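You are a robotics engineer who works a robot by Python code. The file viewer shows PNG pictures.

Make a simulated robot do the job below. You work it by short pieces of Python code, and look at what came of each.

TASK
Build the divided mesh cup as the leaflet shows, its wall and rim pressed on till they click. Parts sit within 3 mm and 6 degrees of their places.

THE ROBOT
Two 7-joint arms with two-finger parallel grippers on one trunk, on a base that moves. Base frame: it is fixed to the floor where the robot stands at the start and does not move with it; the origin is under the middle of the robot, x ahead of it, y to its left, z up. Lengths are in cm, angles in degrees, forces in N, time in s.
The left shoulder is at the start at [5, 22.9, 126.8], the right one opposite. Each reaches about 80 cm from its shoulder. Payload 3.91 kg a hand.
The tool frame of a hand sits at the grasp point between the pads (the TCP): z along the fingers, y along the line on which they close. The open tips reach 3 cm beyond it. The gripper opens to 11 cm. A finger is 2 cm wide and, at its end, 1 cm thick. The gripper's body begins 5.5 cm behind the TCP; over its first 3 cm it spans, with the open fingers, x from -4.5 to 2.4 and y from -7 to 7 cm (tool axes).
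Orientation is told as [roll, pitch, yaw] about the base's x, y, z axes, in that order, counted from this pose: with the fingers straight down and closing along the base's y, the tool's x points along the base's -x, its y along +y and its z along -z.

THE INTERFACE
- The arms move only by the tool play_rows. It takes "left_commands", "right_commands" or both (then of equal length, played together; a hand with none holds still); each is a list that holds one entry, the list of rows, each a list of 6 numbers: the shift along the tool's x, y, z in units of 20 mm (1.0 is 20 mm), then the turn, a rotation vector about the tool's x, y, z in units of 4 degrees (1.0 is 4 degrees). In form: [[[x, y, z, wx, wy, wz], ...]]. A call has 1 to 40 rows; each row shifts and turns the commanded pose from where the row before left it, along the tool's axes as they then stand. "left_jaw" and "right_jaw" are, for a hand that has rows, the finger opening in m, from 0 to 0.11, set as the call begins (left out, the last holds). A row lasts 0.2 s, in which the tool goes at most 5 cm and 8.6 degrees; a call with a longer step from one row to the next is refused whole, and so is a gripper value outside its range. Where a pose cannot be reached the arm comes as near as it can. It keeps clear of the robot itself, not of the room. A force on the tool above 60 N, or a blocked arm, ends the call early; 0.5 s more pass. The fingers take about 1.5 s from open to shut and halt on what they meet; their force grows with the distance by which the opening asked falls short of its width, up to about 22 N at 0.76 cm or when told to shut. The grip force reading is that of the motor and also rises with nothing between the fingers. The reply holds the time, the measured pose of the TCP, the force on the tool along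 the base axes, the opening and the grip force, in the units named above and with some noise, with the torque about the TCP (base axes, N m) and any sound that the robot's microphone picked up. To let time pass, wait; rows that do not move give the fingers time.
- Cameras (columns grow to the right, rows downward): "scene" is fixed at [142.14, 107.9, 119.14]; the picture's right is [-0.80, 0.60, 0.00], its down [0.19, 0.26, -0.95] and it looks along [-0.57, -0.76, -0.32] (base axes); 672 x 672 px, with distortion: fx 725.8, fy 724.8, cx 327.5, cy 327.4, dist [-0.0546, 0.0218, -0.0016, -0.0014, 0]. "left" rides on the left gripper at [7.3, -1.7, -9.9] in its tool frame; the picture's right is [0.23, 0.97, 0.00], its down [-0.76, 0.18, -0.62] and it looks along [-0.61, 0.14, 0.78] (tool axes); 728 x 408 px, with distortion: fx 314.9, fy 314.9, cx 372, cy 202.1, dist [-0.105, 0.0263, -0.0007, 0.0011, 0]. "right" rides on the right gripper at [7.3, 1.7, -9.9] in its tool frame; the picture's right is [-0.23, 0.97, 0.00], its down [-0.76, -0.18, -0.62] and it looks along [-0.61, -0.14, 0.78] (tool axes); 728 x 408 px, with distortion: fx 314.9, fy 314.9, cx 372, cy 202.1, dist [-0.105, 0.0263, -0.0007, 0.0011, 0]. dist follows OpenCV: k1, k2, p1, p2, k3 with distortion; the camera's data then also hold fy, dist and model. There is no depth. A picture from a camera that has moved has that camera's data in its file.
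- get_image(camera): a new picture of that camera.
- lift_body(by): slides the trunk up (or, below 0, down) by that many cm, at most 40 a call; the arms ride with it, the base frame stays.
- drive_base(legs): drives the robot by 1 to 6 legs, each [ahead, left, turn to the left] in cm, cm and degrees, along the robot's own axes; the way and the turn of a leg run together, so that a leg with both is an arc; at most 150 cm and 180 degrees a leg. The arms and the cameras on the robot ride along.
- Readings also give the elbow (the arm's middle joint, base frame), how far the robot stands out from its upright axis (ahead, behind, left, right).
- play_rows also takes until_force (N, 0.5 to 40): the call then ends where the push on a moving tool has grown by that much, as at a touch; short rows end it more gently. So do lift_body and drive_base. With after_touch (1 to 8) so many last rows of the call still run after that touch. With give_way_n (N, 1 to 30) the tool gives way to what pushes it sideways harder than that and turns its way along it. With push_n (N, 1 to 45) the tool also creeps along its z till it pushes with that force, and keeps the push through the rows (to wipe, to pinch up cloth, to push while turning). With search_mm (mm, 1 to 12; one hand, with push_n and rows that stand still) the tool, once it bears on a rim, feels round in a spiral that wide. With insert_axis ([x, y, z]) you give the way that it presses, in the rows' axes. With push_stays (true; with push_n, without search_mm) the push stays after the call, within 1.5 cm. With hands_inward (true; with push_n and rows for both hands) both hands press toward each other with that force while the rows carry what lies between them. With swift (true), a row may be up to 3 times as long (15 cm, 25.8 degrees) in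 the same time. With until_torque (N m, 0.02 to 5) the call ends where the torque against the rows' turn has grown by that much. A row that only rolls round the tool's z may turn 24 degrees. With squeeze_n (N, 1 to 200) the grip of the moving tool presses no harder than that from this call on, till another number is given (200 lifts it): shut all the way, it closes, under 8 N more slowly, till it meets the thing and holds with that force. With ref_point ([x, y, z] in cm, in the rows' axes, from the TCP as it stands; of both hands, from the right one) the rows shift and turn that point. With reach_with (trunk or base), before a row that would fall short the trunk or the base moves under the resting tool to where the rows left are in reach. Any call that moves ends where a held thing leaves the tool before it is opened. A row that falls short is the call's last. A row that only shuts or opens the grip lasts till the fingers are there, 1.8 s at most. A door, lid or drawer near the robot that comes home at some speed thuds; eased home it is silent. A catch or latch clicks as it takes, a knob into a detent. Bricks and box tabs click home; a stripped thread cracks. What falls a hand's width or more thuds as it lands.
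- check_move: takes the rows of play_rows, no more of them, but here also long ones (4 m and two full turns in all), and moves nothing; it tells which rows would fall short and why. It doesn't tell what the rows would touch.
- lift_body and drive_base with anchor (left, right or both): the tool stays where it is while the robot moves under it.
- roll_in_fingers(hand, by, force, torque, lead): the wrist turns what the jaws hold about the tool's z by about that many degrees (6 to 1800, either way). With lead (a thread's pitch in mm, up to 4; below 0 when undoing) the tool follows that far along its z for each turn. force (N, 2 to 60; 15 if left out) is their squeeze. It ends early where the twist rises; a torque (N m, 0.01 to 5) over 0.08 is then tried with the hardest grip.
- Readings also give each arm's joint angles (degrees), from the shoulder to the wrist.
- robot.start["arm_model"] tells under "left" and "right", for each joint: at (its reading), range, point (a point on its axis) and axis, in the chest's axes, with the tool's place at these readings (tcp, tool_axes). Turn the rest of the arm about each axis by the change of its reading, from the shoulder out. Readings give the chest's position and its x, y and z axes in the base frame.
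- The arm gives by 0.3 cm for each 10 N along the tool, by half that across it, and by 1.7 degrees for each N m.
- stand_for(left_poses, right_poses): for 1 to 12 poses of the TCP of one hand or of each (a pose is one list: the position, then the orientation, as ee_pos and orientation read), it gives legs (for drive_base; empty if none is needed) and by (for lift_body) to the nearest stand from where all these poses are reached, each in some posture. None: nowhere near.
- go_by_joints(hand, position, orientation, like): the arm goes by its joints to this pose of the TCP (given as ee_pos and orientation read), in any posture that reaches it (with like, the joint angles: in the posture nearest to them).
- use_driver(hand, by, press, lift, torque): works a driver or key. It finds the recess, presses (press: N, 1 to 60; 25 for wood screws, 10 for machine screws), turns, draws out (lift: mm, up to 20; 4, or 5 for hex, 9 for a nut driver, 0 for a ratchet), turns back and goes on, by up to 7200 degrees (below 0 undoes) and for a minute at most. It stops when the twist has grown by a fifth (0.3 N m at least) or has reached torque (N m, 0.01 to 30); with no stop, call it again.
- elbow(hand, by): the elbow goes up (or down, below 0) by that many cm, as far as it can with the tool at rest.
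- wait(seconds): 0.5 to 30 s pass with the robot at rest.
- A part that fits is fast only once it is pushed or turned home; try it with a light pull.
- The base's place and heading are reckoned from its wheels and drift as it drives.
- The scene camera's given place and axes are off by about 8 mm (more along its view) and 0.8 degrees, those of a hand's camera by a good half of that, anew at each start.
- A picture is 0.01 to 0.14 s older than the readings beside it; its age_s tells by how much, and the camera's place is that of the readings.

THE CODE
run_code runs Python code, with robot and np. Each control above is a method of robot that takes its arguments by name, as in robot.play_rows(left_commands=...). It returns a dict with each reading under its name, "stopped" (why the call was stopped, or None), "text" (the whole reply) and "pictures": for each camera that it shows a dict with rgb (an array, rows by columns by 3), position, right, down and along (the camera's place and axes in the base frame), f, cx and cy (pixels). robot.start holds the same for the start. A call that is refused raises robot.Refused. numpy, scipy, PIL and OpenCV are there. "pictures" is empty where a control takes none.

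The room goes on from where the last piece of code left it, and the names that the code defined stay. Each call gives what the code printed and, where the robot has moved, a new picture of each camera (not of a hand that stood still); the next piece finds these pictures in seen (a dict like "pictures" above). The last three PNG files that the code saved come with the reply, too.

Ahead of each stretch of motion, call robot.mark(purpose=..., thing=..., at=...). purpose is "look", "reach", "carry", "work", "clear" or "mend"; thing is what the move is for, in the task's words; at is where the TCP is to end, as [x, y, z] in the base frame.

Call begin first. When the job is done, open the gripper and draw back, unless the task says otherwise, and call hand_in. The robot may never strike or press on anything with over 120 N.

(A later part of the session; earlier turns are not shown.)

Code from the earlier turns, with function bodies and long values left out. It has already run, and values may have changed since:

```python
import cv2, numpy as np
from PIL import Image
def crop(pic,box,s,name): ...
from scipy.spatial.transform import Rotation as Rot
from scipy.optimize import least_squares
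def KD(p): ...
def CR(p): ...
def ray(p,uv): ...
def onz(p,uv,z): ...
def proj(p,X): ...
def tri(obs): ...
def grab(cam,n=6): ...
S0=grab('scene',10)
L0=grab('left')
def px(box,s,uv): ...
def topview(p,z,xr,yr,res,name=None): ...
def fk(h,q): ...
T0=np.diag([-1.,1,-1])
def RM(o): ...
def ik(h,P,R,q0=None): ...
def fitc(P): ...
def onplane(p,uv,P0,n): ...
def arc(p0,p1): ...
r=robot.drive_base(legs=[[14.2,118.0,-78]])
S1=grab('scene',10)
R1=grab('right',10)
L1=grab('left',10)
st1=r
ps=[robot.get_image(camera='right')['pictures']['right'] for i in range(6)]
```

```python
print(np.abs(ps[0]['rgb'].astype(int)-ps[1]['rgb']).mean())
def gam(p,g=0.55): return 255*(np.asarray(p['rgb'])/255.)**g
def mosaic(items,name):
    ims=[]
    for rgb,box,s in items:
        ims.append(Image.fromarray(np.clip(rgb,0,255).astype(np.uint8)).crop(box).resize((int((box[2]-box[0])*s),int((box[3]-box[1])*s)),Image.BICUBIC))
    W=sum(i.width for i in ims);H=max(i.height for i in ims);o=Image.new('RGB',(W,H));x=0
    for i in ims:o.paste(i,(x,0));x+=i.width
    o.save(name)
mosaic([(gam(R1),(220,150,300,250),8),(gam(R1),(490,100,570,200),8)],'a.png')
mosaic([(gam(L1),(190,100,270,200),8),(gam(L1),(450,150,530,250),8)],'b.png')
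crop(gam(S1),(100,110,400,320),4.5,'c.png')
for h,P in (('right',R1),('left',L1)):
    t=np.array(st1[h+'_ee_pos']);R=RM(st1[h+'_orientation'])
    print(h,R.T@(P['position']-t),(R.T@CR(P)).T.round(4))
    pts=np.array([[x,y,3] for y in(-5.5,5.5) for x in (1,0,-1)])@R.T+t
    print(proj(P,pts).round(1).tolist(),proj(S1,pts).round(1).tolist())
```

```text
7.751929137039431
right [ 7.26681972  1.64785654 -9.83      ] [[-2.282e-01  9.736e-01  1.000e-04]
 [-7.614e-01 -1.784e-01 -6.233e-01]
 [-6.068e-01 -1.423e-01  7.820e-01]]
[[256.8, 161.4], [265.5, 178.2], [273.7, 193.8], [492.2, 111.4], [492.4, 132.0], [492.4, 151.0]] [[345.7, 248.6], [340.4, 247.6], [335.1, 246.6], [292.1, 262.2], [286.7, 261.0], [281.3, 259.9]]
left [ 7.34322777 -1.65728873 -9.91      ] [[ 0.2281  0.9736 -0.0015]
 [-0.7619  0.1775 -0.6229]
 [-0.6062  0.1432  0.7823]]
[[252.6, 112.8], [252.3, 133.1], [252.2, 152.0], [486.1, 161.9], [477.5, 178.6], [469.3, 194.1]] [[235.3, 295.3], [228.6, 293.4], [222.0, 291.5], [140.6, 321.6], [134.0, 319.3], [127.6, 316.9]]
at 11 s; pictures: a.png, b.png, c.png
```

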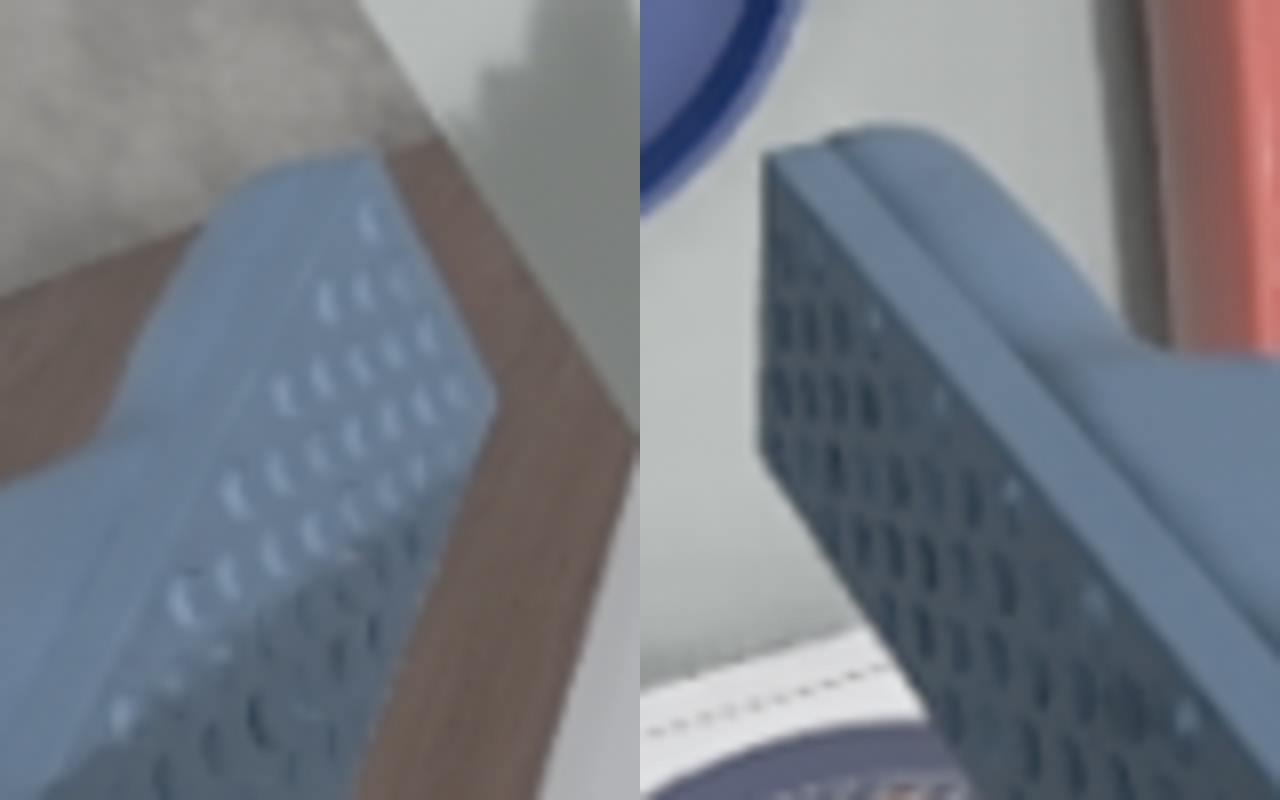

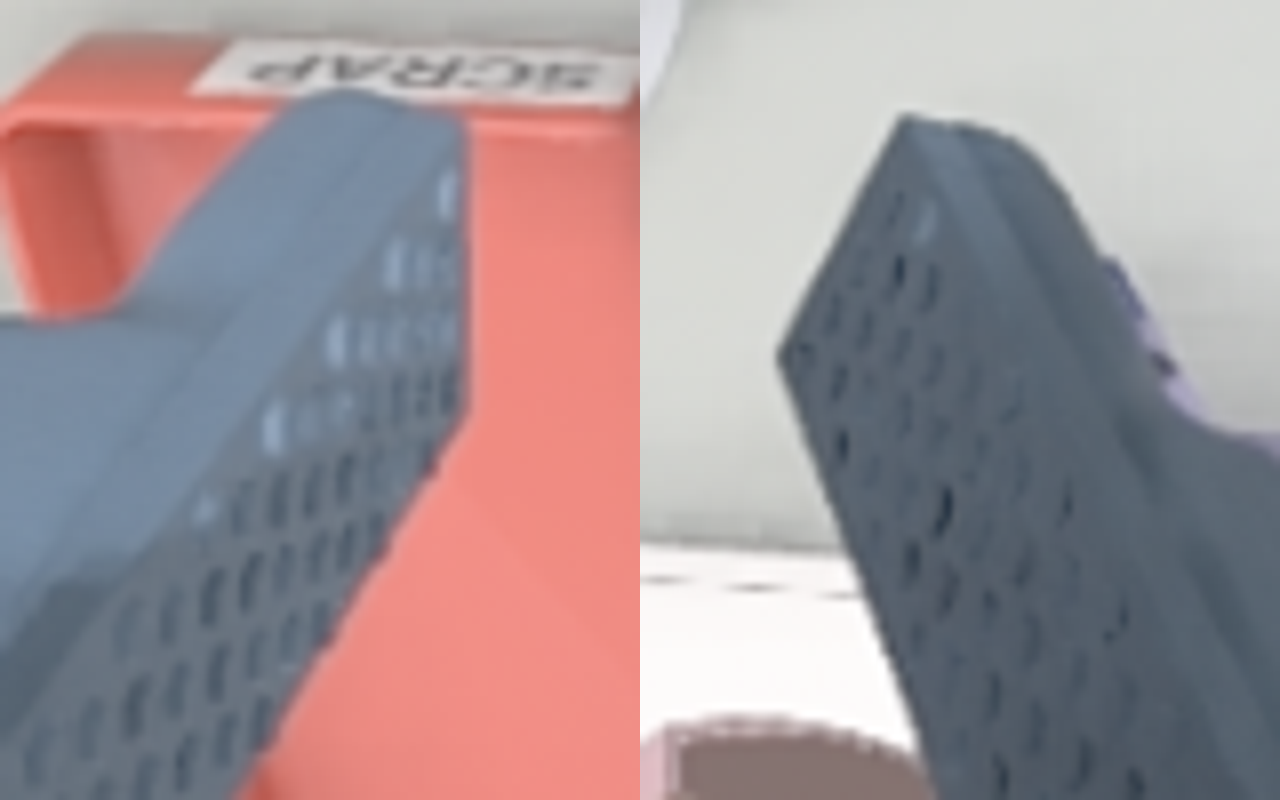

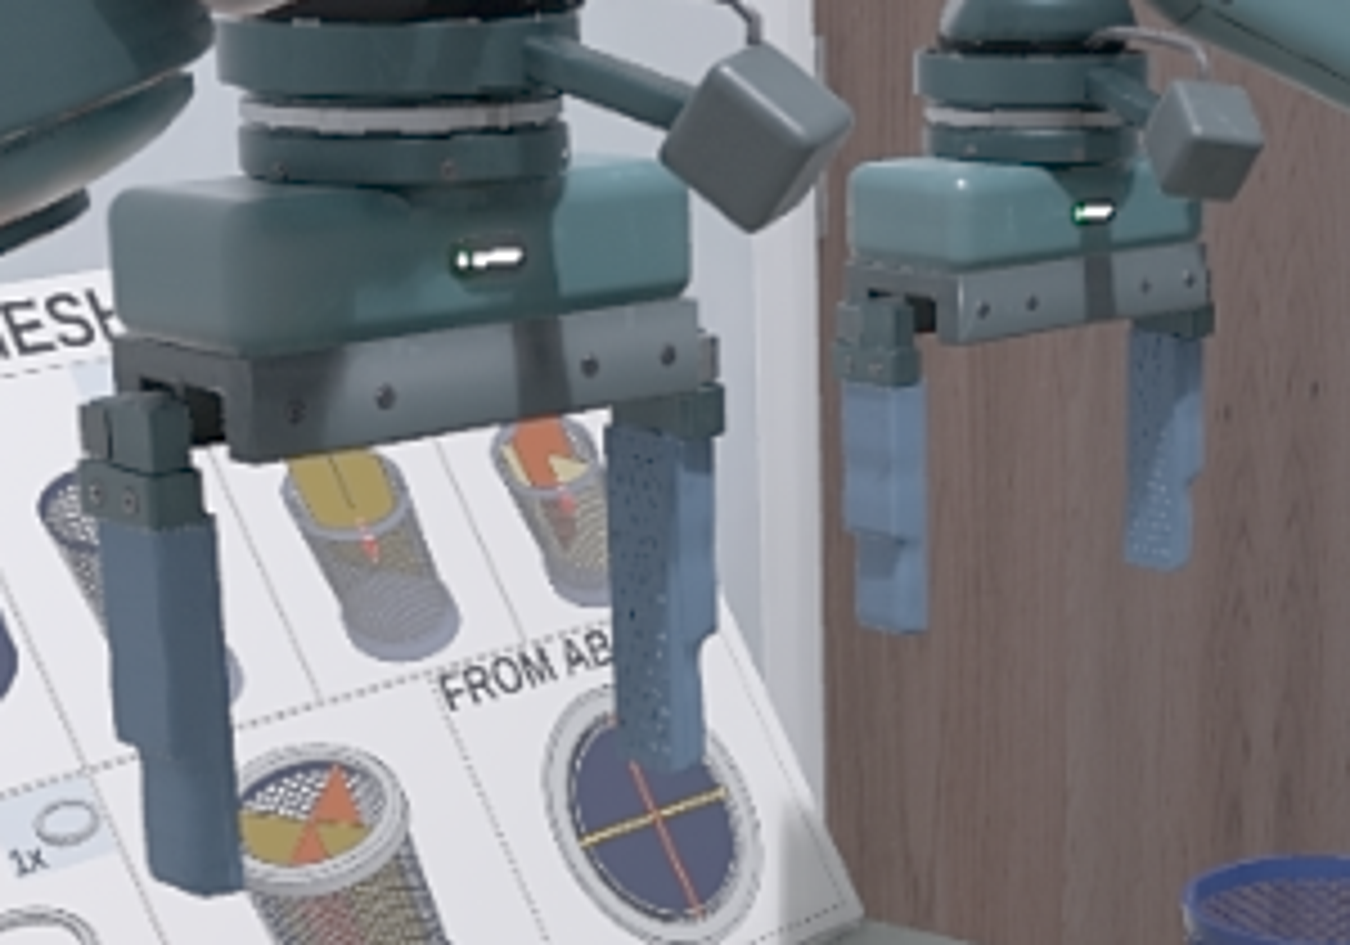

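```python
mosaic([(R1['rgb'],(310,190,470,290),5),(R1['rgb'],(640,60,728,160),5)],'a.png')
mosaic([(L1['rgb'],(20,190,100,270),5),(L1['rgb'],(310,190,400,280),5),(L1['rgb'],(520,50,610,140),5)],'b.png')
mosaic([(gam(R1),(150,305,270,355),5),(gam(R1),(485,255,645,315),5)],'c.png')
```

```text
at 11 s; pictures: a.png, b.png, c.png
```

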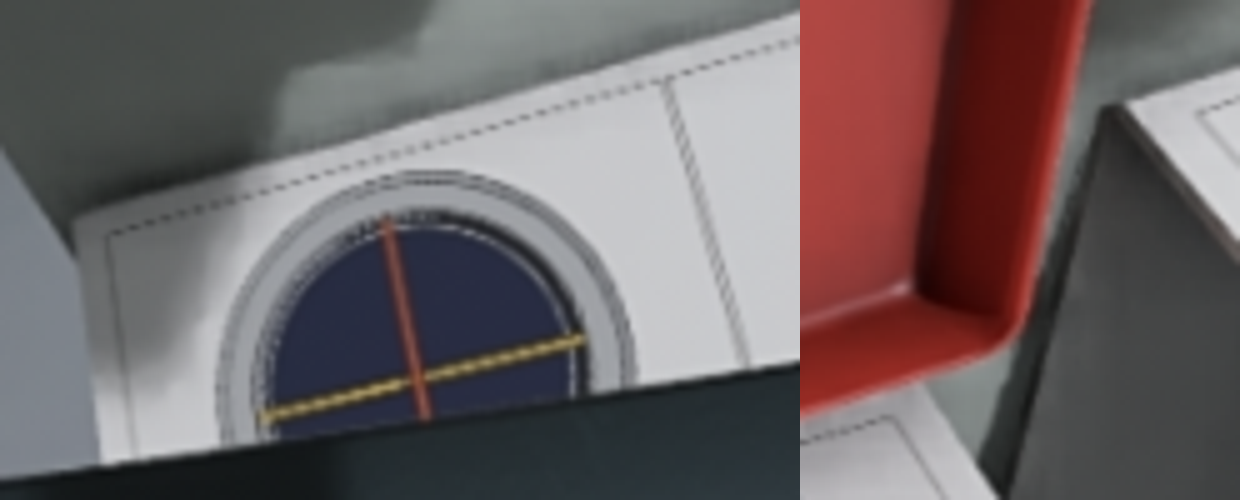

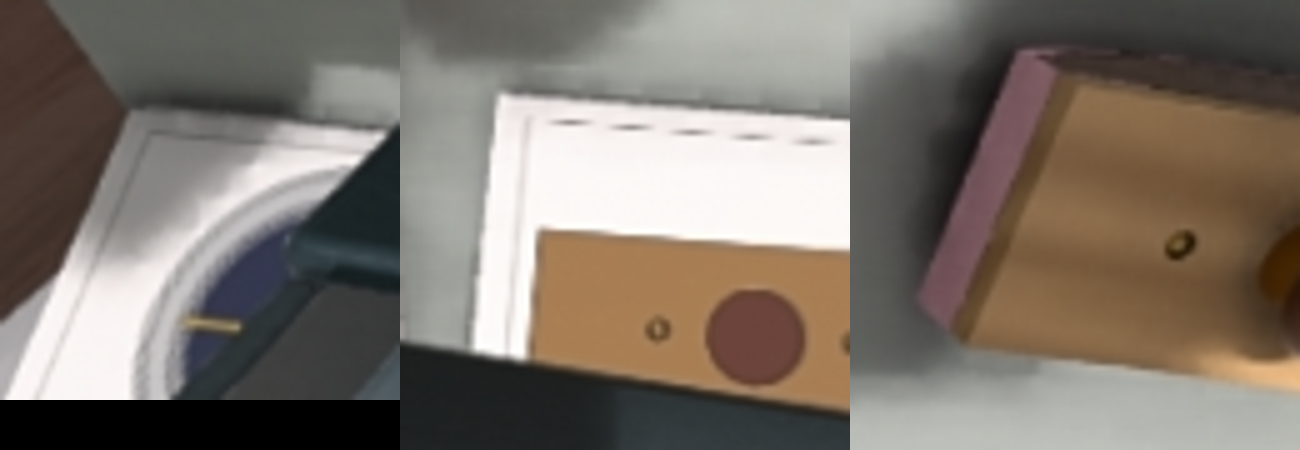

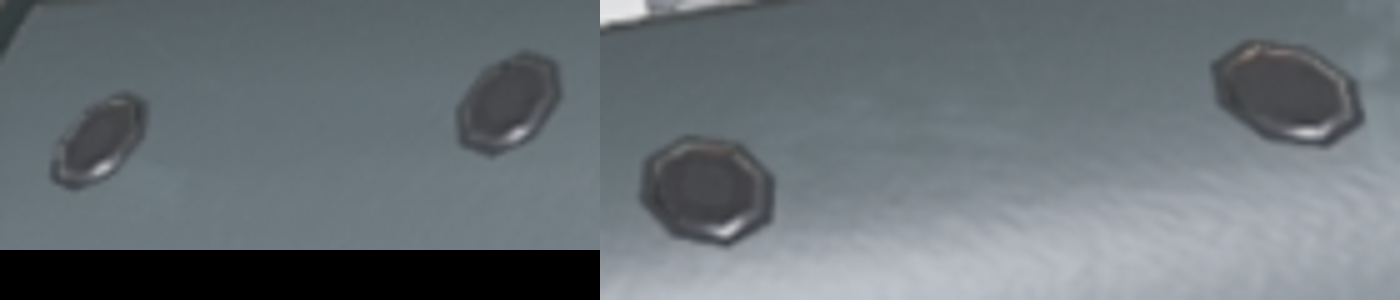

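```python
from scipy.ndimage import map_coordinates, gaussian_filter
def orth(M):
    u,s,vt=np.linalg.svd(M);return u@vt
MOUNT={'right':(np.array([7.3,1.71,-9.92]),orth(np.array([[-.2282,.9736,0],[-.7614,-.1784,-.6233],[-.6068,-.1423,.7820]]).T)),
       'left':(np.array([7.3,-1.71,-9.92]),orth(np.array([[.2282,.9736,0],[-.7614,.1784,-.6233],[-.6068,.1423,.7820]]).T))}
def toolpose(h,p):
    R=CR(p)@MOUNT[h][1].T;return np.array(p['position'])-R@MOUNT[h][0],R
def setpose(p,pos,R):
    q=dict(p);q['position']=pos;q['right'],q['down'],q['along']=R.T;q['R']=R;return q
def fproj(p,X):
    R=p['R'] if 'R' in p else CR(p)
    Y=(np.asarray(X,float).reshape(-1,3)-p['position'])@R
    x=Y[:,0]/Y[:,2];y=Y[:,1]/Y[:,2];k1,k2,p1,p2,_=p['dist'];r2=x*x+y*y;g=1+k1*r2+k2*r2*r2
    return np.c_[p['f']*(x*g+2*p1*x*y+p2*(r2+2*x*x))+p['cx'],p['fy']*(y*g+p1*(r2+2*y*y)+2*p2*x*y)+p['cy']]
VIEW={'S':('scene',S1),'R1':('right',R1),'L1':('left',L1)}
PAR={};PRI={};OBS={}
def par(n,v,sig=None,mean=None):
    PAR[n]=np.array(v,float)
    if sig is not None: PRI[n]=(np.array(v if mean is None else mean,float),np.array(sig,float))
def addview(n,h,p):
    VIEW[n]=(h,p);par('n'+n,np.zeros(6),[.04]*3+[.05]*3)
addview('R1','right',R1);addview('L1','left',L1)
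par('scene',np.zeros(6),[4,4,.7,.6,.6,2]);par('right',np.zeros(6),[.3]*3+[.3]*3);par('left',np.zeros(6),[.3]*3+[.3]*3)
def rv(a): return cv2.Rodrigues(np.radians(np.asarray(a,float)))[0]
_tp={}
def tool(v,P=None):
    P=P or PAR;h,p=VIEW[v]
    if v not in _tp or _tp[v][0] is not p:_tp[v]=(p,toolpose(h,p))
    t,R=_tp[v][1];n=P['n'+v];return t+n[:3],rv(n[3:])@R
def cam(v,P=None):
    P=P or PAR;h,p=VIEW[v];d=P[h]
    if h=='scene': return setpose(p,p['position']+d[:3],rv(d[3:])@CR(p))
    t,R=tool(v,P);return setpose(p,t+R@(MOUNT[h][0]+d[:3]),R@rv(d[3:])@MOUNT[h][1])
class Ctx:
    def __init__(s,P): s.P=P;s.c={}
    def cam(s,v):
        if v not in s.c:s.c[v]=cam(v,s.P)
        return s.c[v]
def solve(free=None,use=None,show=True):
    names=list(free or PAR);use=list(use or OBS);sz=[PAR[n].size for n in names];ix=np.cumsum([0]+sz)
    def un(x):
        P=dict(PAR);P.update({n:x[ix[i]:ix[i+1]] for i,n in enumerate(names)});return P
    def f(x):
        P=un(x);c=Ctx(P)
        return np.concatenate([np.ravel(OBS[k](c)) for k in use]+[np.ravel((P[n]-PRI[n][0])/PRI[n][1]) for n in names if n in PRI])
    s=least_squares(f,np.concatenate([PAR[n] for n in names]),loss='soft_l1',f_scale=2,max_nfev=40)
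    PAR.update(un(s.x));sd=np.sqrt(np.diag(np.linalg.pinv(s.jac.T@s.jac)))
    global SD;SD={n:sd[ix[i]:ix[i+1]] for i,n in enumerate(names)}
    if show:
        c=Ctx(PAR);print({k:round(float(np.sqrt(np.mean(np.square(OBS[k](c))))),1) for k in use})
def rep(*ns):
    for n in ns: print(n,PAR[n].round(3),'+-',SD[n].round(2) if n in SD else '')
def addpt(n,obs,sig=.6):
    if n not in PAR: par(n,tri([(cam(v),np.array(uv)) for v,uv in obs])[0])
    for v,uv in obs: OBS[n+':'+v]=(lambda c,v=v,uv=np.array(uv):(fproj(c.cam(v),c.P[n])[0]-uv)/sig)
par('tip',[0.9,2.7,0],[.3,.5,.1]);par('scr',[2.4,3,5.5,-6.8],[.3,1,1,1])
def tipP(P,sy,sx,gap=11): return np.array([sx*P['tip'][0],sy*(gap/2+P['tip'][2]),P['tip'][1]])
def scrP(P,k): s=P['scr'];return np.array([s[0],[-s[2],-s[1],s[1],s[2]][k],s[3]])
def addtool(n,v,hv,fn,uv,sig=.6):
    def g(c):
        t,R=tool(hv,c.P);return (fproj(c.cam(v),t+R@fn(c.P))[0]-uv)/sig
    OBS[n+':'+v+hv]=g
cS=lambda uv:px((100,110),4.5,uv)
for v,hv,L in [('R1','R1',[(-1,1,px((220,150),8,(374,149))),(-1,-1,px((220,150),8,(498,397))),(1,1,px((490,100),8,(123,155))),(1,-1,px((490,100),8,(117,452)))]),
  ('L1','L1',[(-1,1,px((190,100),8,(467,116))),(-1,-1,px((190,100),8,(470,412))),(1,1,px((450,150),8,(263,113))),(1,-1,px((450,150),8,(137,357)))]),
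  ('S','R1',[(-1,-1,cS((1126,564))),(1,1,cS((929,628)))]),('S','L1',[(1,1,cS((243,888)))])]:
    for sy,sx,uv in L: addtool(f'tip{sy}{sx}',v,hv,lambda P,sy=sy,sx=sx:tipP(P,sy,sx),uv)
for v,hv,L,sg in [('R1','R1',[px((150,305),5,(99,140)),px((150,305),5,(509,103)),px((485,255),5,(108,189)),px((485,255),5,(687,92))],1),
  ('L1','L1',[(148,264),(257,283),(498,316),(576,324)],1.5),
  ('S','R1',cS([(1189,280),(1144,286),(1032,302),(983,309)]),.5),('S','L1',cS([(668,355),(589,366),(385,397),(296,411)]),.5)]:
    for k,uv in enumerate(L): addtool(f'scr{k}',v,hv,lambda P,k=k:scrP(P,k),np.array(uv),sg)
sA=lambda uv:px((0,150),4,uv);sB=lambda uv:px((220,280),5,uv);sC=lambda uv:px((0,340),4,uv)
addpt('cross',[('S',cS((657,817))),('R1',px((310,190),5,(419,379)))])
addpt('lf1',[('S',sA((1168,654))),('R1',px((310,190),5,(74,220))),('L1',px((20,190),5,(131,111)))],.8)
addpt('lf1b',[('S',sA((916,742))),('R1',px((310,190),5,(666,79)))],.8)
addpt('lf2',[('S',sC((419,303))),('R1',px((640,60),5,(324,104))),('L1',px((310,190),5,(98,95)))],.8)
addpt('br',[('S',sC((328,208))),('L1',px((310,190),5,(139,229)))])
addpt('o1',[('S',sC((198,168))),('L1',px((310,190),5,(258,329)))])
addpt('o2',[('S',sC((120,199))),('L1',px((310,190),5,(356,337)))])
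addpt('b1',[('S',sC((115,738))),('L1',px((520,50),5,(118,343)))])
addpt('b2',[('S',sC((270,830))),('L1',px((520,50),5,(233,82)))])
addpt('b3',[('S',sC((36,867))),('L1',px((520,50),5,(331,244)))])
addpt('oA',[('S',sB((547,407))),('L1',px((0,0),4,(592,49)))],.8)
addpt('oB',[('S',sB((287,515))),('L1',px((0,0),4,(1040,139)))],.8)
addpt('rk',[('S',sB((196,870))),('L1',px((0,0),4,(1180,167)))],.8)
solve();rep(*PAR)
```

```text
{'tip-11:R1R1': 0.3, 'tip-1-1:R1R1': 0.1, 'tip11:R1R1': 0.2, 'tip1-1:R1R1': 0.4, 'tip-11:L1L1': 0.5, 'tip-1-1:L1L1': 0.3, 'tip11:L1L1': 0.2, 'tip1-1:L1L1': 0.3, 'tip-1-1:SR1': 1.0, 'tip11:SR1': 0.8, 'tip11:SL1': 0.4, 'scr0:R1R1': 0.1, 'scr1:R1R1': 0.1, 'scr2:R1R1': 0.0, 'scr3:R1R1': 0.1, 'scr0:L1L1': 0.1, 'scr1:L1L1': 0.0, 'scr2:L1L1': 0.1, 'scr3:L1L1': 0.1, 'scr0:SR1': 0.2, 'scr1:SR1': 0.4, 'scr2:SR1': 0.3, 'scr3:SR1': 0.5, 'scr0:SL1': 0.3, 'scr1:SL1': 0.2, 'scr2:SL1': 0.2, 'scr3:SL1': 0.4, 'cross:S': 0.3, 'cross:R1': 0.2, 'lf1:S': 0.2, 'lf1:R1': 0.2, 'lf1:L1': 0.4, 'lf1b:S': 0.1, 'lf1b:R1': 0.1, 'lf2:S': 0.3, 'lf2:R1': 0.1, 'lf2:L1': 0.5, 'br:S': 0.2, 'br:L1': 0.3, 'o1:S': 0.3, 'o1:L1': 0.4, 'o2:S': 0.1, 'o2:L1': 0.1, 'b1:S': 0.0, 'b1:L1': 0.1, 'b2:S': 0.2, 'b2:L1': 0.2, 'b3:S': 0.1, 'b3:L1': 0.1, 'oA:S': 0.4, 'oA:L1': 0.2, 'oB:S': 0.2, 'oB:L1': 0.1, 'rk:S': 0.1, 'rk:L1': 0.1}
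nR1 [-0.003  0.009  0.003  0.019 -0.003 -0.001] +- [0.04 0.04 0.04 0.05 0.05 0.05]
nL1 [ 0.003 -0.009 -0.003 -0.022  0.003  0.009] +- [0.04 0.04 0.04 0.05 0.05 0.05]
scene [ 0.168 -0.102 -0.049  0.791 -0.446  1.009] +- [0.16 0.4  0.27 0.22 0.12 0.12]
right [ 0.155 -0.465  0.055  0.095  0.549  0.071] +- [0.07 0.03 0.19 0.09 0.27 0.12]
left [ 0.314  0.207 -0.135  0.02  -0.741 -0.203] +- [0.07 0.03 0.19 0.09 0.25 0.11]
tip [0.952 2.821 0.05 ] +- [0.01 0.2  0.03]
scr [ 2.361  2.505  4.562 -6.518] +- [0.05 0.02 0.04 0.19]
cross [85.937  6.347 84.2  ] +- [0.09 0.26 0.3 ]
lf1 [76.97   6.504 78.637] +- [0.17 0.31 0.33]
lf1b [92.121 11.46  79.277] +- [0.1  0.23 0.31]
lf2 [117.666  26.492  78.618] +- [0.12 0.14 0.26]
br [119.724  25.364  82.001] +- [0.11 0.24 0.31]
o1 [123.342  25.358  84.245] +- [0.12 0.23 0.3 ]
o2 [125.835  26.209  84.23 ] +- [0.13 0.22 0.3 ]
b1 [132.584  50.669  82.491] +- [0.14 0.11 0.26]
b2 [130.84   55.725  82.479] +- [0.13 0.12 0.26]
b3 [135.072  54.308  82.493] +- [0.15 0.12 0.26]
oA [97.596 46.013 87.704] +- [0.13 0.12 0.27]
oB [105.552  47.674  87.701] +- [0.08 0.1  0.26]
rk [106.922  45.692  78.687] +- [0.09 0.14 0.3 ]
at 11 s; pictures: none, as the robot has not moved
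```

```python
def circ(c,a): 
    a=np.radians(a);return np.c_[c[0]+c[3]*np.cos(a),c[1]+c[3]*np.sin(a),np.full(len(a),c[2])]
def edges(p,X,Xo,pol,w=3,feat=(.3,.5,.2),ming=4,Xt=None):
    # X points on the curve, Xo points a bit outward, Xt a bit along; pol=+1: feature rises outward
    F=np.asarray(p['rgb'],float)@np.array(feat);F=gaussian_filter(F,.5)
    u=fproj(p,X);t=fproj(p,Xt)-u;n=np.c_[-t[:,1],t[:,0]];n/=np.linalg.norm(n,axis=1,keepdims=True)
    n*=np.sign(((fproj(p,Xo)-u)*n).sum(1))[:,None]
    s=np.arange(-w,w+.01,.1);out=[];idx=[]
    H,W=F.shape
    for i in range(len(u)):
        q=u[i]+s[:,None]*n[i]
        if q.min()<1 or q[:,0].max()>W-2 or q[:,1].max()>H-2: continue
        g=np.gradient(map_coordinates(F,[q[:,1],q[:,0]],order=3,prefilter=False),.1)
        g=np.abs(g) if pol==0 else g*pol
        k=g.argmax()
        if 0<k<len(s)-1 and g[k]>ming: out.append(q[k]);idx.append(i)
    return np.array(out),np.array(idx,int)
EDG={}
def addcirc(n,v,a0,a1,pol,w=3,feat=(.3,.5,.2),sig=.7,step=8,fn=None,tag='',ming=4):
    fn=fn or (lambda c,a:circ(c.P[n],a))
    c=Ctx(PAR);a=np.arange(a0,a1+.1,step);X=fn(c,a);Xc=(X+fn(c,a+180))/2
    uv,i=edges(c.cam(v),X,X+.02*(X-Xc),pol,w,feat,ming,fn(c,a+1));a=a[i]
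    if len(i)==0: print('none',n,v);return
    def g(c):
        p=c.cam(v);aa=a.copy()
        for it in range(3):
            u=fproj(p,fn(c,aa));t=(fproj(p,fn(c,aa+.1))-u)/.1
            if it<2: aa=aa+np.clip(((uv-u)*t).sum(1)/(t*t).sum(1),-10,10)
        d=uv-u;return (d[:,0]*t[:,1]-d[:,1]*t[:,0])/np.linalg.norm(t,axis=1)/sig
    OBS[n+tag+':'+v]=g;EDG[n+tag+':'+v]=(v,uv)
def overlay(v,box,s,curves=(),g=1,pts=True):
    p=cam(v) if isinstance(v,str) else v
    im=np.array(Image.fromarray(np.clip(gam(p,g),0,255).astype(np.uint8)).crop(box).resize((int((box[2]-box[0])*s),int((box[3]-box[1])*s)),Image.BICUBIC))
    tr=lambda uv:((np.array(uv)+.5-box[:2])*s*16).astype(np.int32)
    for X in curves:
        for q in tr(fproj(p,X)): cv2.circle(im,tuple(map(int,q)),14,(0,255,0),-1,cv2.LINE_AA,4)
    if pts:
      for k,(vv,uv) in EDG.items():
        if vv==v and k in OBS:
            for q in tr(uv): cv2.circle(im,tuple(map(int,q)),22,(255,0,255),-1,cv2.LINE_AA,4)
    return im
def save(name,*ims):
    H=max(i.shape[0] for i in ims);Image.fromarray(np.hstack([np.pad(i,((0,H-i.shape[0]),(0,0),(0,0))) for i in ims])).save(name)
def initc(n,v,uv,z):
    c,r_=fitc(onz(cam(v),uv,z));par(n,[*c,z,r_]);print(n,v,PAR[n].round(2))
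rA=lambda uv:px((190,0),4,uv)
initc('baseT','S',sB([(88,425),(140,378),(235,362),(330,375),(380,415),(240,479)]),79.5)
initc('baseT','R1',rA([(1290,350),(1090,543),(1230,480),(1000,515),(1240,245)]),79.5)
initc('wallT','S',sB([(713,150),(760,113),(860,98),(960,110),(1035,155),(880,203)]),87.6)
initc('wallT','R1',rA([(60,0),(140,140),(360,242),(540,170),(627,10)]),87.6)
initc('wallB','S',sB([(820,496),(865,501),(920,496),(965,483),(991,460)]),78.2)
initc('rimI','L1',px((360,95),9,[(540,237),(228,500),(490,747),(805,470),(310,330)]),79.1)
A=np.arange(0,360,4.)
cs=[circ(PAR[n],A) for n in('baseT','wallT','wallB','rimI')]
save('a.png',overlay('R1',(190,0,530,150),4,cs));save('b.png',overlay('S',(225,290,440,390),6,cs));save('c.png',overlay('L1',(0,0,200,200),4,cs),overlay('S',(30,440,150,520),5,cs))
```

```text
baseT S [93.58 25.38 79.5   4.24]
baseT R1 [93.14 25.   79.5   4.12]
wallT S [78.98 35.83 87.6   4.52]
wallT R1 [78.34 35.04 87.6   4.41]
wallB S [78.42 35.01 78.2   3.8 ]
rimI L1 [124.04  40.05  79.1    3.88]
at 11 s; pictures: a.png, b.png, c.png
```

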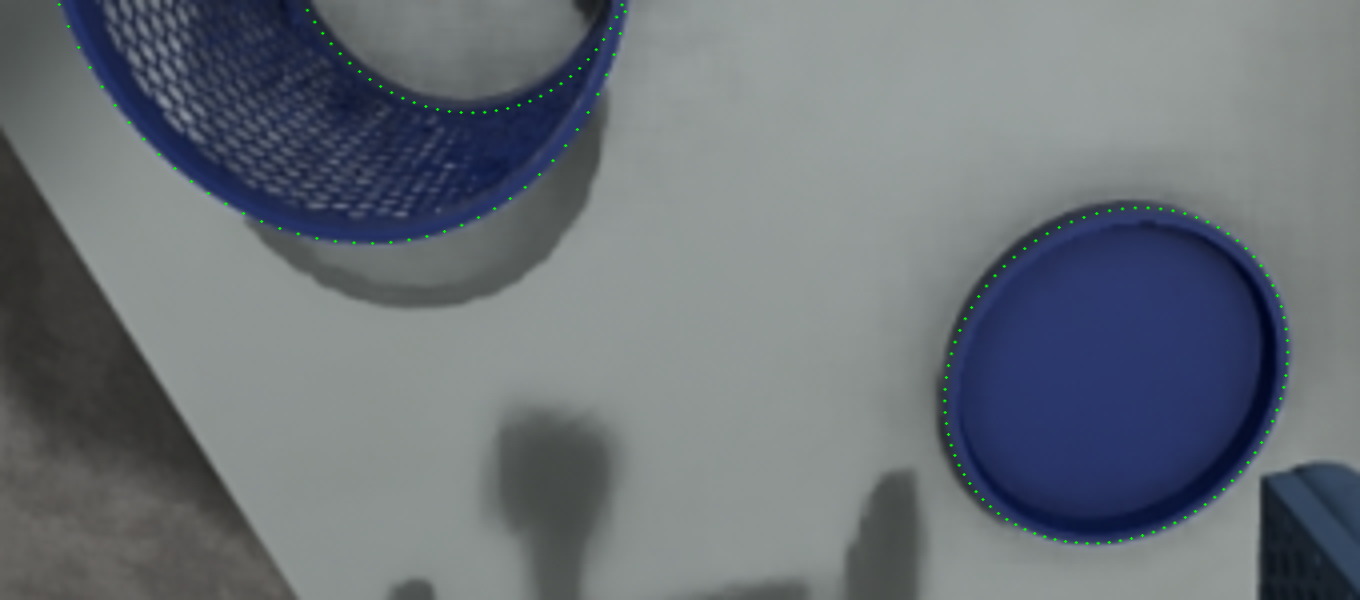

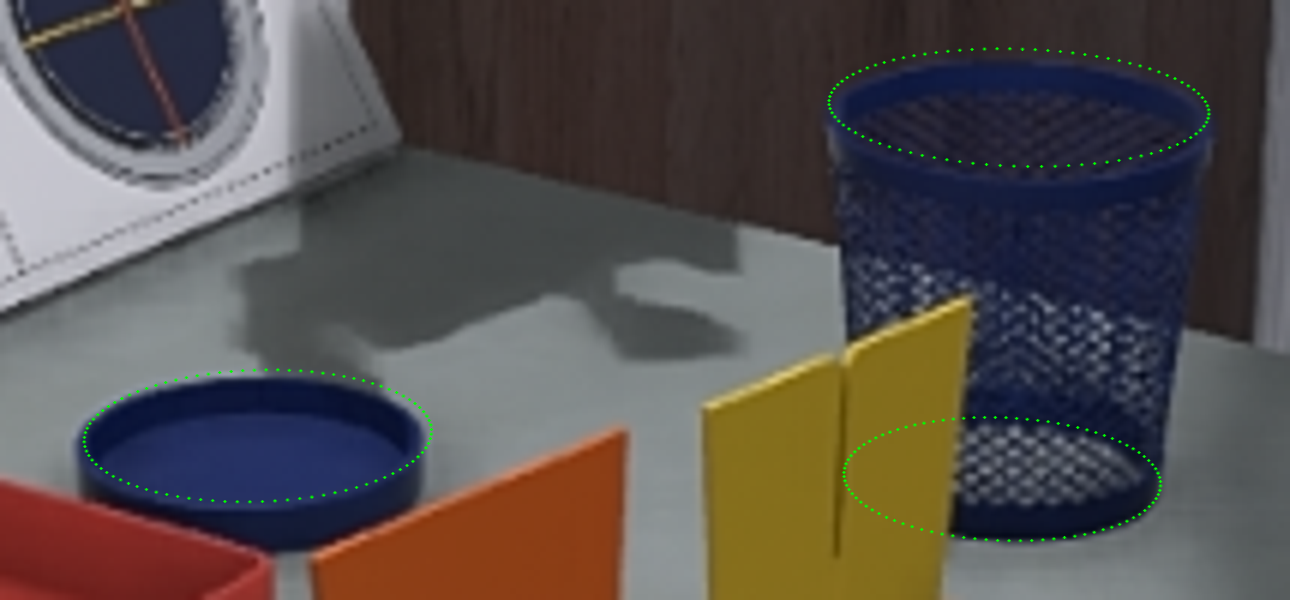

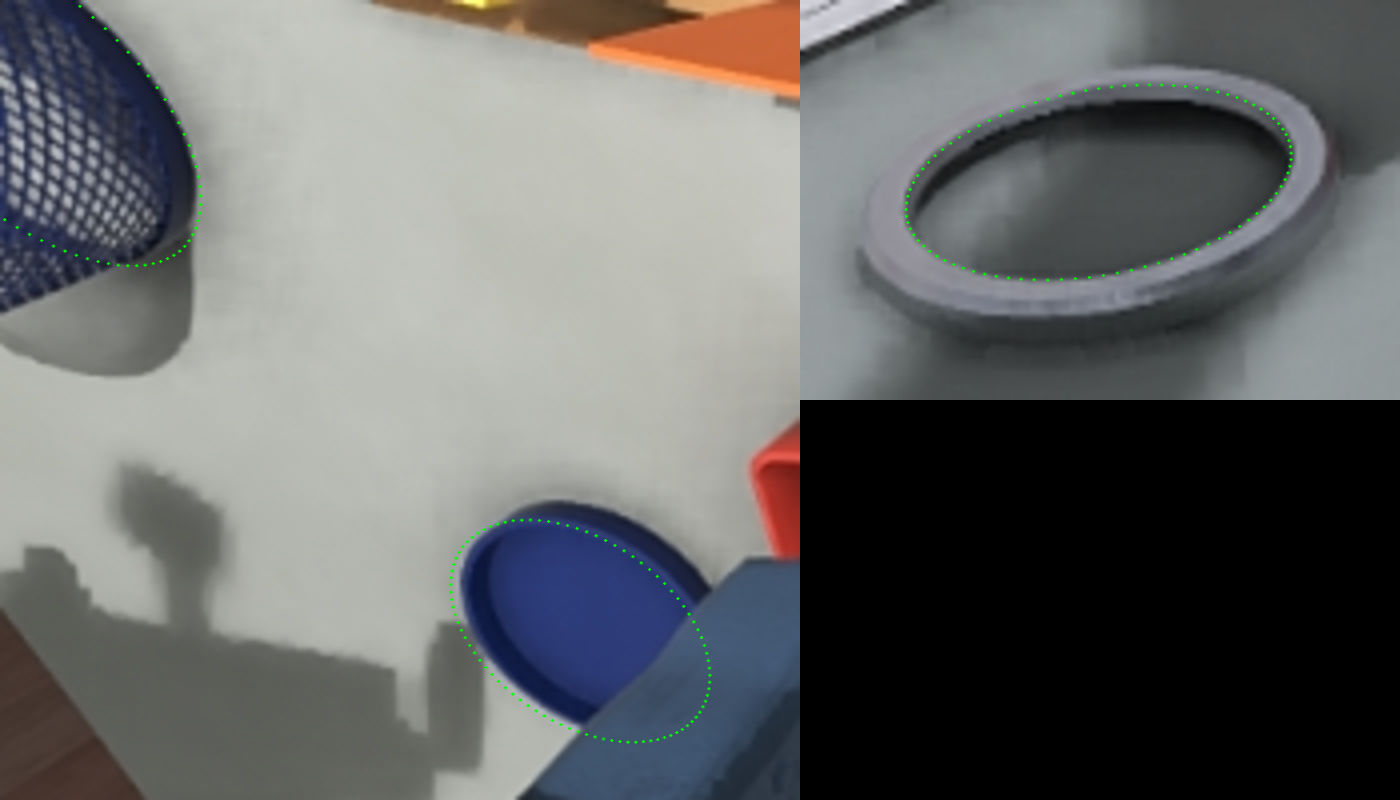

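```python
for n in('baseT','wallT','wallB'): PAR.pop(n)
par('zt',[78.0]);par('base',[93.2,25.0,1.25,4.2]);par('wall',[78.3,35.0,9.35,4.5,3.8,3.55])
baseT=lambda c,a:circ([*c.P['base'][:2],c.P['zt'][0]+c.P['base'][2],c.P['base'][3]],a)
baseB=lambda c,a:circ([*c.P['base'][:2],c.P['zt'][0],c.P['base'][3]],a)
wallT=lambda c,a:circ([*c.P['wall'][:2],c.P['zt'][0]+c.P['wall'][2],c.P['wall'][3]],a)
wallB=lambda c,a:circ([*c.P['wall'][:2],c.P['zt'][0],c.P['wall'][4]],a)
wallBi=lambda c,a:circ([*c.P['wall'][:2],c.P['zt'][0],c.P['wall'][5]],a)
VIEW['S0']=('scene',S0)
for it,w in enumerate((3.5,2)):
    addcirc('baseT','R1',-125,20,1,w,fn=baseT);addcirc('baseT','S0',150,325,1,w,fn=baseT);addcirc('baseT','L1',150,255,1,w,fn=baseT)
    addcirc('baseB','L1',40,125,1,w,fn=baseB);addcirc('baseB','S0',62,80,1,w,fn=baseB,step=4)
    addcirc('wallT','R1',190,345,1,w,fn=wallT);addcirc('wallT','S0',150,318,-1,w,feat=(-.5,0,1),fn=wallT)
    addcirc('wallB','S0',35,135,1,w,fn=wallB);addcirc('wallB','L1',-20,80,1,w,fn=wallB);addcirc('wallBi','R1',195,310,-1,w,fn=wallBi)
    addcirc('rimI','L1',0,355,1,w);addcirc('rimI','S',-10,160,1,w)
    solve(show=it==1)
rep('scene','right','left','tip','zt','base','wall','rimI','oA','oB')
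c=Ctx(PAR);cs=[f(c,A) for f in(baseT,baseB,wallT,wallB)]+[circ(PAR['rimI'],A)]
save('a.png',overlay('R1',(190,0,530,150),4,cs));save('b.png',overlay('S0',(225,290,440,390),6,cs));save('c.png',overlay('L1',(0,0,200,200),4,cs),overlay('S',(30,440,150,520),5,cs))
```

```text
{'tip-11:R1R1': 0.2, 'tip-1-1:R1R1': 0.1, 'tip11:R1R1': 0.2, 'tip1-1:R1R1': 0.5, 'tip-11:L1L1': 0.7, 'tip-1-1:L1L1': 0.5, 'tip11:L1L1': 0.4, 'tip1-1:L1L1': 0.2, 'tip-1-1:SR1': 1.0, 'tip11:SR1': 0.8, 'tip11:SL1': 0.4, 'scr0:R1R1': 0.1, 'scr1:R1R1': 0.1, 'scr2:R1R1': 0.1, 'scr3:R1R1': 0.1, 'scr0:L1L1': 0.1, 'scr1:L1L1': 0.1, 'scr2:L1L1': 0.2, 'scr3:L1L1': 0.2, 'scr0:SR1': 0.4, 'scr1:SR1': 0.5, 'scr2:SR1': 0.3, 'scr3:SR1': 0.4, 'scr0:SL1': 0.2, 'scr1:SL1': 0.3, 'scr2:SL1': 0.2, 'scr3:SL1': 0.4, 'cross:S': 0.2, 'cross:R1': 0.1, 'lf1:S': 0.3, 'lf1:R1': 0.1, 'lf1:L1': 0.3, 'lf1b:S': 0.1, 'lf1b:R1': 0.1, 'lf2:S': 0.2, 'lf2:R1': 0.1, 'lf2:L1': 0.1, 'br:S': 0.2, 'br:L1': 0.2, 'o1:S': 0.3, 'o1:L1': 0.3, 'o2:S': 0.0, 'o2:L1': 0.0, 'b1:S': 0.0, 'b1:L1': 0.0, 'b2:S': 0.1, 'b2:L1': 0.2, 'b3:S': 0.1, 'b3:L1': 0.2, 'oA:S': 0.4, 'oA:L1': 0.2, 'oB:S': 0.2, 'oB:L1': 0.1, 'rk:S': 0.1, 'rk:L1': 0.1, 'baseT:R1': 0.5, 'baseT:S0': 0.2, 'baseT:L1': 0.3, 'baseB:L1': 0.2, 'baseB:S0': 0.4, 'wallT:R1': 0.2, 'wallT:S0': 0.2, 'wallB:S0': 0.2, 'wallB:L1': 0.1, 'wallBi:R1': 0.4, 'rimI:L1': 0.2, 'rimI:S': 0.1}
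scene [ 0.235  0.154  0.084  0.905 -0.423  1.081] +- [0.15 0.29 0.25 0.16 0.09 0.1 ]
right [ 0.163 -0.45   0.056  0.14   0.641  0.102] +- [0.06 0.02 0.19 0.08 0.21 0.11]
left [ 0.324  0.197 -0.135  0.051 -0.665 -0.266] +- [0.05 0.03 0.19 0.08 0.18 0.1 ]
tip [0.955 2.881 0.071] +- [0.01 0.2  0.03]
zt [77.999] +- [0.22]
base [93.272 24.864  1.093  4.163] +- [0.05 0.1  0.07 0.03]
wall [78.261 35.081  9.254  4.489  3.714  3.567] +- [0.06 0.07 0.05 0.03 0.05 0.04]
rimI [124.077  40.027  78.899   3.919] +- [0.08 0.08 0.24 0.02]
oA [97.505 45.974 87.58 ] +- [0.11 0.1  0.25]
oB [105.502  47.656  87.578] +- [0.07 0.09 0.24]
at 11 s; pictures: a.png, b.png, c.png
```

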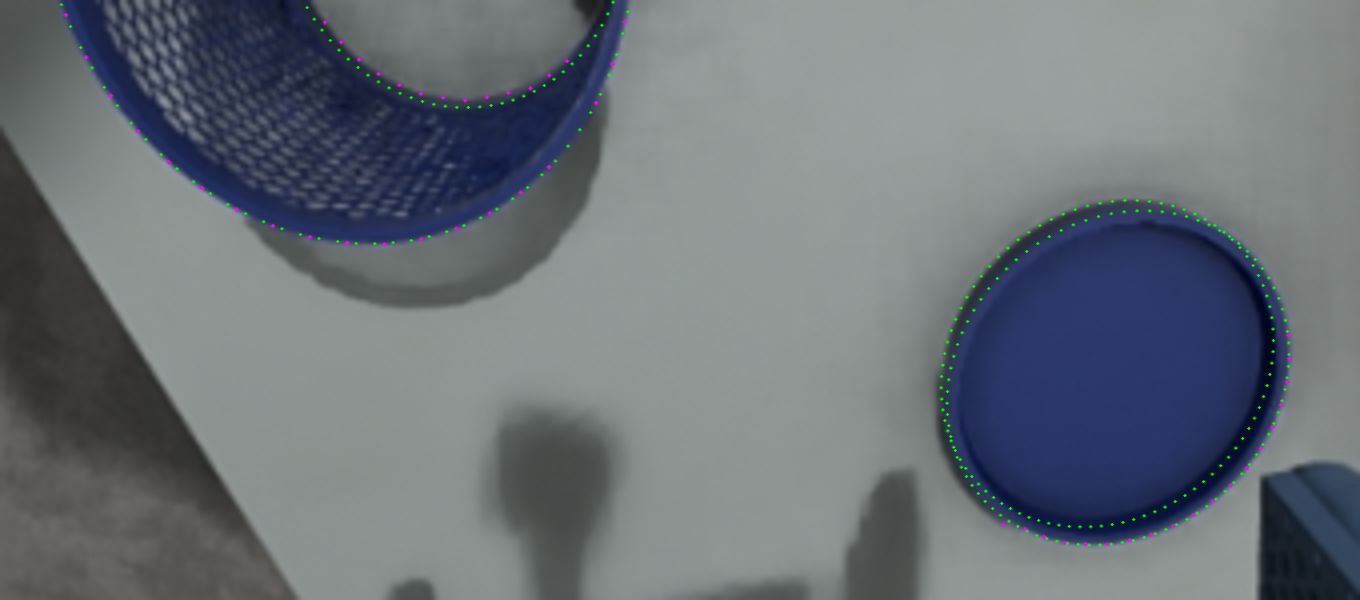

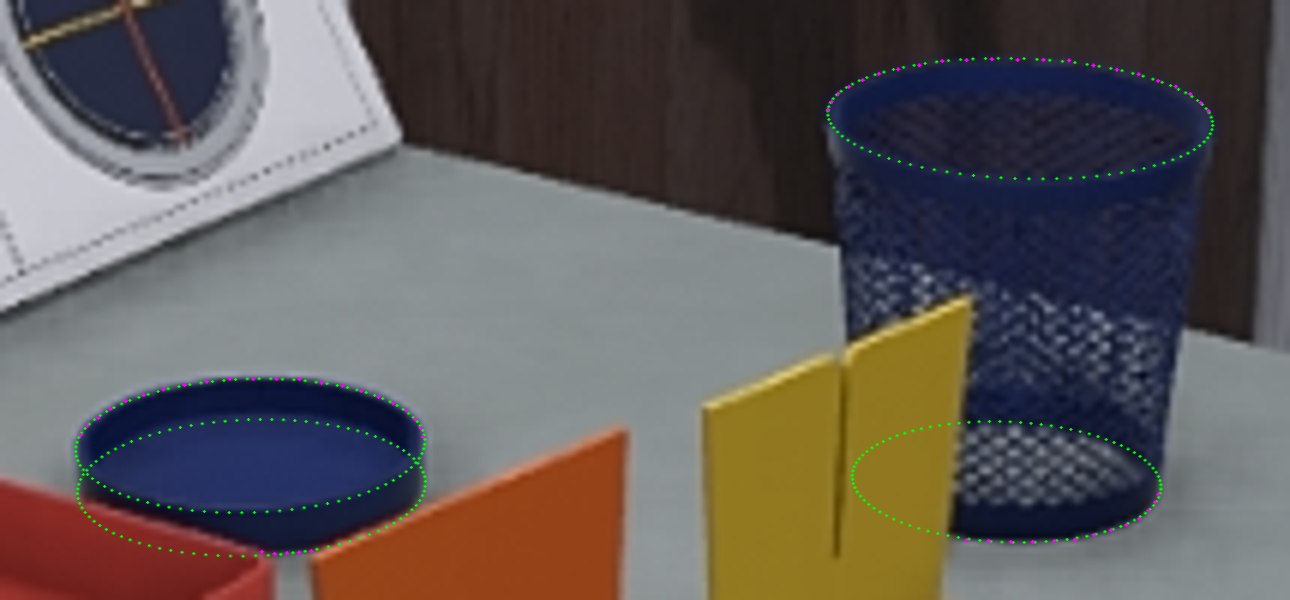

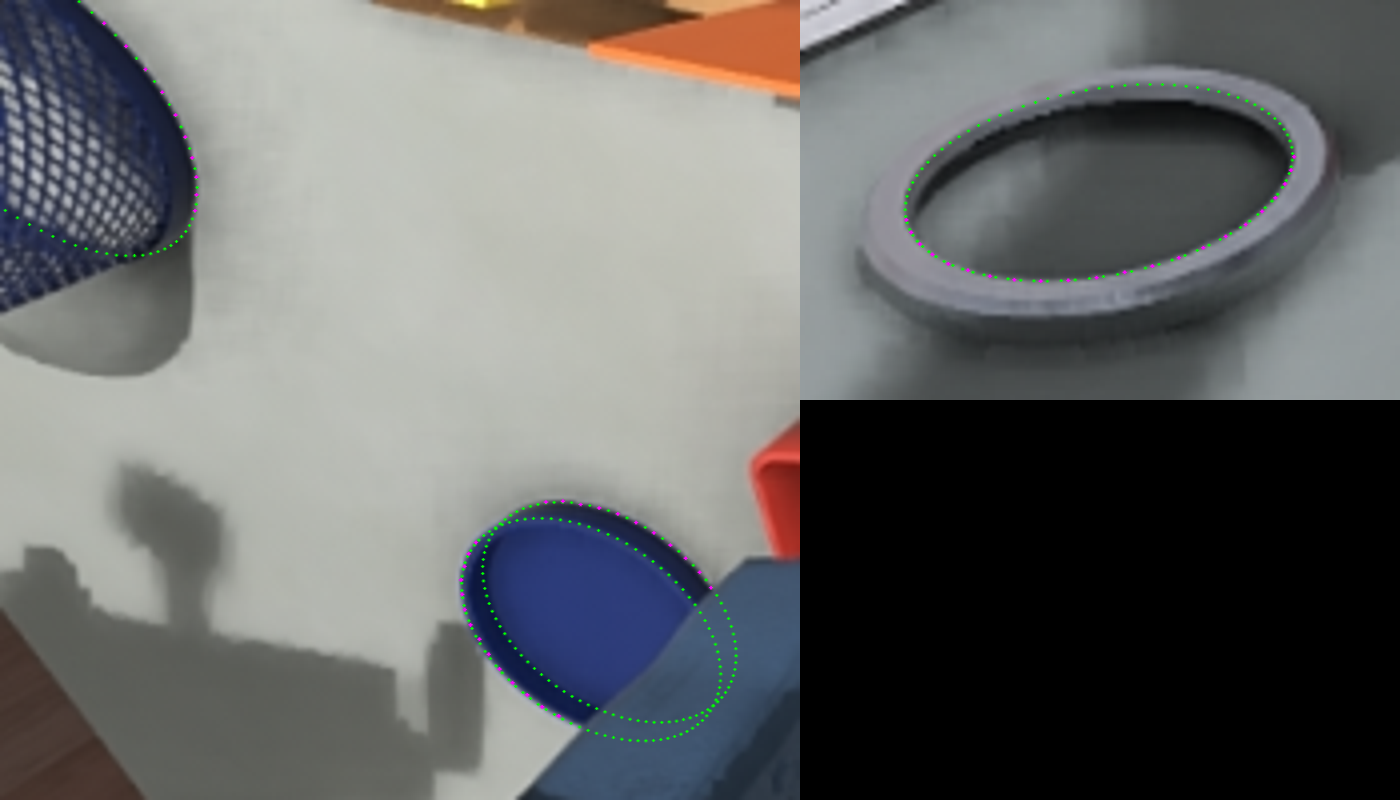

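```python
from scipy.spatial.transform import Slerp
LAST=st1
def cur(h): return np.array(LAST[h+'_ee_pos'],float),RM(LAST[h+'_orientation'])
def path(p0,R0,pts,R1=None,v=14,w=30,blend=3,rot=(0,1),nmin=2):
    P=[np.array(p0,float)]+[np.array(p,float) for p in pts];R1=R0 if R1 is None else R1
    D=[P[0]]
    for i in range(1,len(P)-1):
        a,b,c_=P[i-1],P[i],P[i+1];bl=blend[i-1] if np.ndim(blend) else blend
        la=min(bl,np.linalg.norm(b-a)*(1 if i==1 else .5));lb=min(bl,np.linalg.norm(c_-b)*(1 if i==len(P)-2 else .5))
        s=b+(a-b)/np.linalg.norm(a-b)*la;e=b+(c_-b)/np.linalg.norm(c_-b)*lb
        D+=[(1-t)**2*s+2*t*(1-t)*b+t*t*e for t in np.linspace(0,1,15)]
    D=np.array(D+[P[-1]]);L=np.r_[0,np.cumsum(np.linalg.norm(np.diff(D,axis=0),axis=1)+1e-9)]
    rvv=Rot.from_matrix(R0.T@R1).as_rotvec();an=np.degrees(np.linalg.norm(rvv))
    n=int(min(40,max(nmin,np.ceil(max(L[-1]/v,an/w/(rot[1]-rot[0]))/.2)+1)))
    sp=np.minimum(1,np.minimum(np.arange(n)+.7,n-np.arange(n)-.3)/2.);s=np.cumsum(sp)/sp.sum()
    out=[]
    for si in s:
        p=np.array([np.interp(si*L[-1],L,D[:,k]) for k in range(3)])
        out.append((p,R0@Rot.from_rotvec(rvv*np.clip((si-rot[0])/(rot[1]-rot[0]),0,1)).as_matrix()))
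    return out
def torows(p0,R0,poses):
    rows=[]
    for p,R in poses:
        rows.append([float(x) for x in np.r_[R0.T@(p-p0)/2,np.degrees(Rot.from_matrix(R0.T@R).as_rotvec())/4]]);p0,R0=p,R
    return rows
def plan(h,pts,o=None,start=None,**k):
    p0,R0=start or cur(h);return torows(p0,R0,path(p0,R0,pts,None if o is None else (RM(o) if np.ndim(o)==1 else o),**k))
def play(h,rows,jaw=None,**k):
    global LAST
    a={h+'_commands':[rows]}
    if jaw is not None:a[h+'_jaw']=jaw/100
    LAST=robot.play_rows(**a,**k);other='left' if h=='right' else 'right'
    print('\n'.join(l for l in LAST['text'].split('\n') if not l.startswith((other,'chest axes','stands','trunk'))),'\nstopped:',LAST['stopped'],'\n')
    return LAST
rows=plan('right',[[78.26,35.08,95.5],[78.26,35.08,92]],[0,0,-40],start=tool('R1'),v=12)
print(len(rows),robot.check_move(right_commands=[rows+[[0,0,2.4,0,0,0]]])['text'])
```

```text
8 every row is in reach
at 11 s; pictures: scene
```

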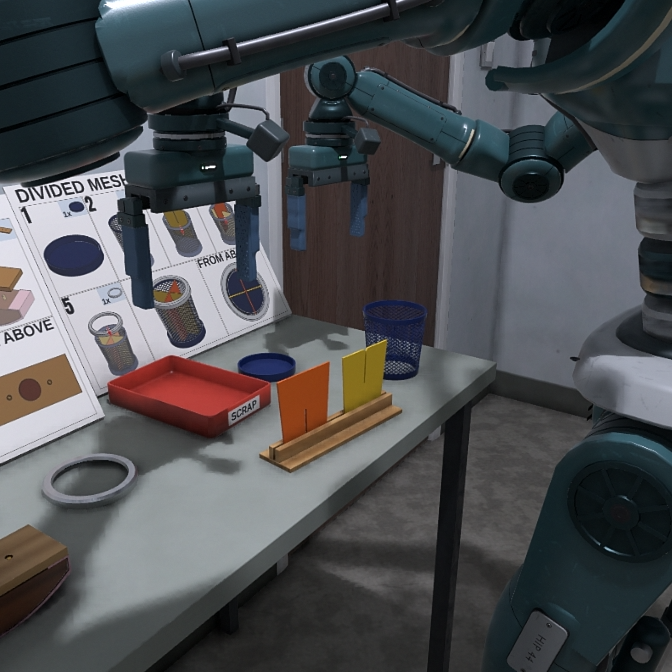

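```python
robot.mark(purpose='reach',thing='mesh wall',at=[78.3,35.1,87.2])
play('right',rows,11)
addview('R2','right',grab('right',8));VIEW['S2']=('scene',grab('scene',6))
t,R=tool('R2');print(t,Rot.from_matrix(R@T0).as_euler('xyz',degrees=True))
c=Ctx(PAR);cs=[f(c,A) for f in(baseT,baseB,wallT,wallB)]
save('a.png',overlay('R2',(200,0,620,300),3.3,cs))
```

```text
time: 12.5
right_ee_pos: [78.36, 35.22, 91.86]
right_orientation: [-0.1, -0.2, -39.9]
right_force: [-1.1, -0.1, 0.7]
right_wrist_torque: [-0.01, -0.02, 0.01]
right_finger_gap: 11.0
right_gripper_force: 0.1
right_joint angles: [47.9, 29.5, -69.1, 105.4, 54.6, -96.4, 28.6]
right_elbow: [49.01, 42.67, 108.81]
right joints allow a turn about the tool's z of: [160.0, -210.0]
robot x, y, heading: [79.63, 75.94, -78.4]
chest position: [79.74, 75.74, 126.85] 
stopped: None 

[78.35936043 35.21275398 91.85957631] [-9.01251142e-03 -1.51266005e-01 -3.98345717e+01]
at 12 s; pictures: scene, right, a.png
```

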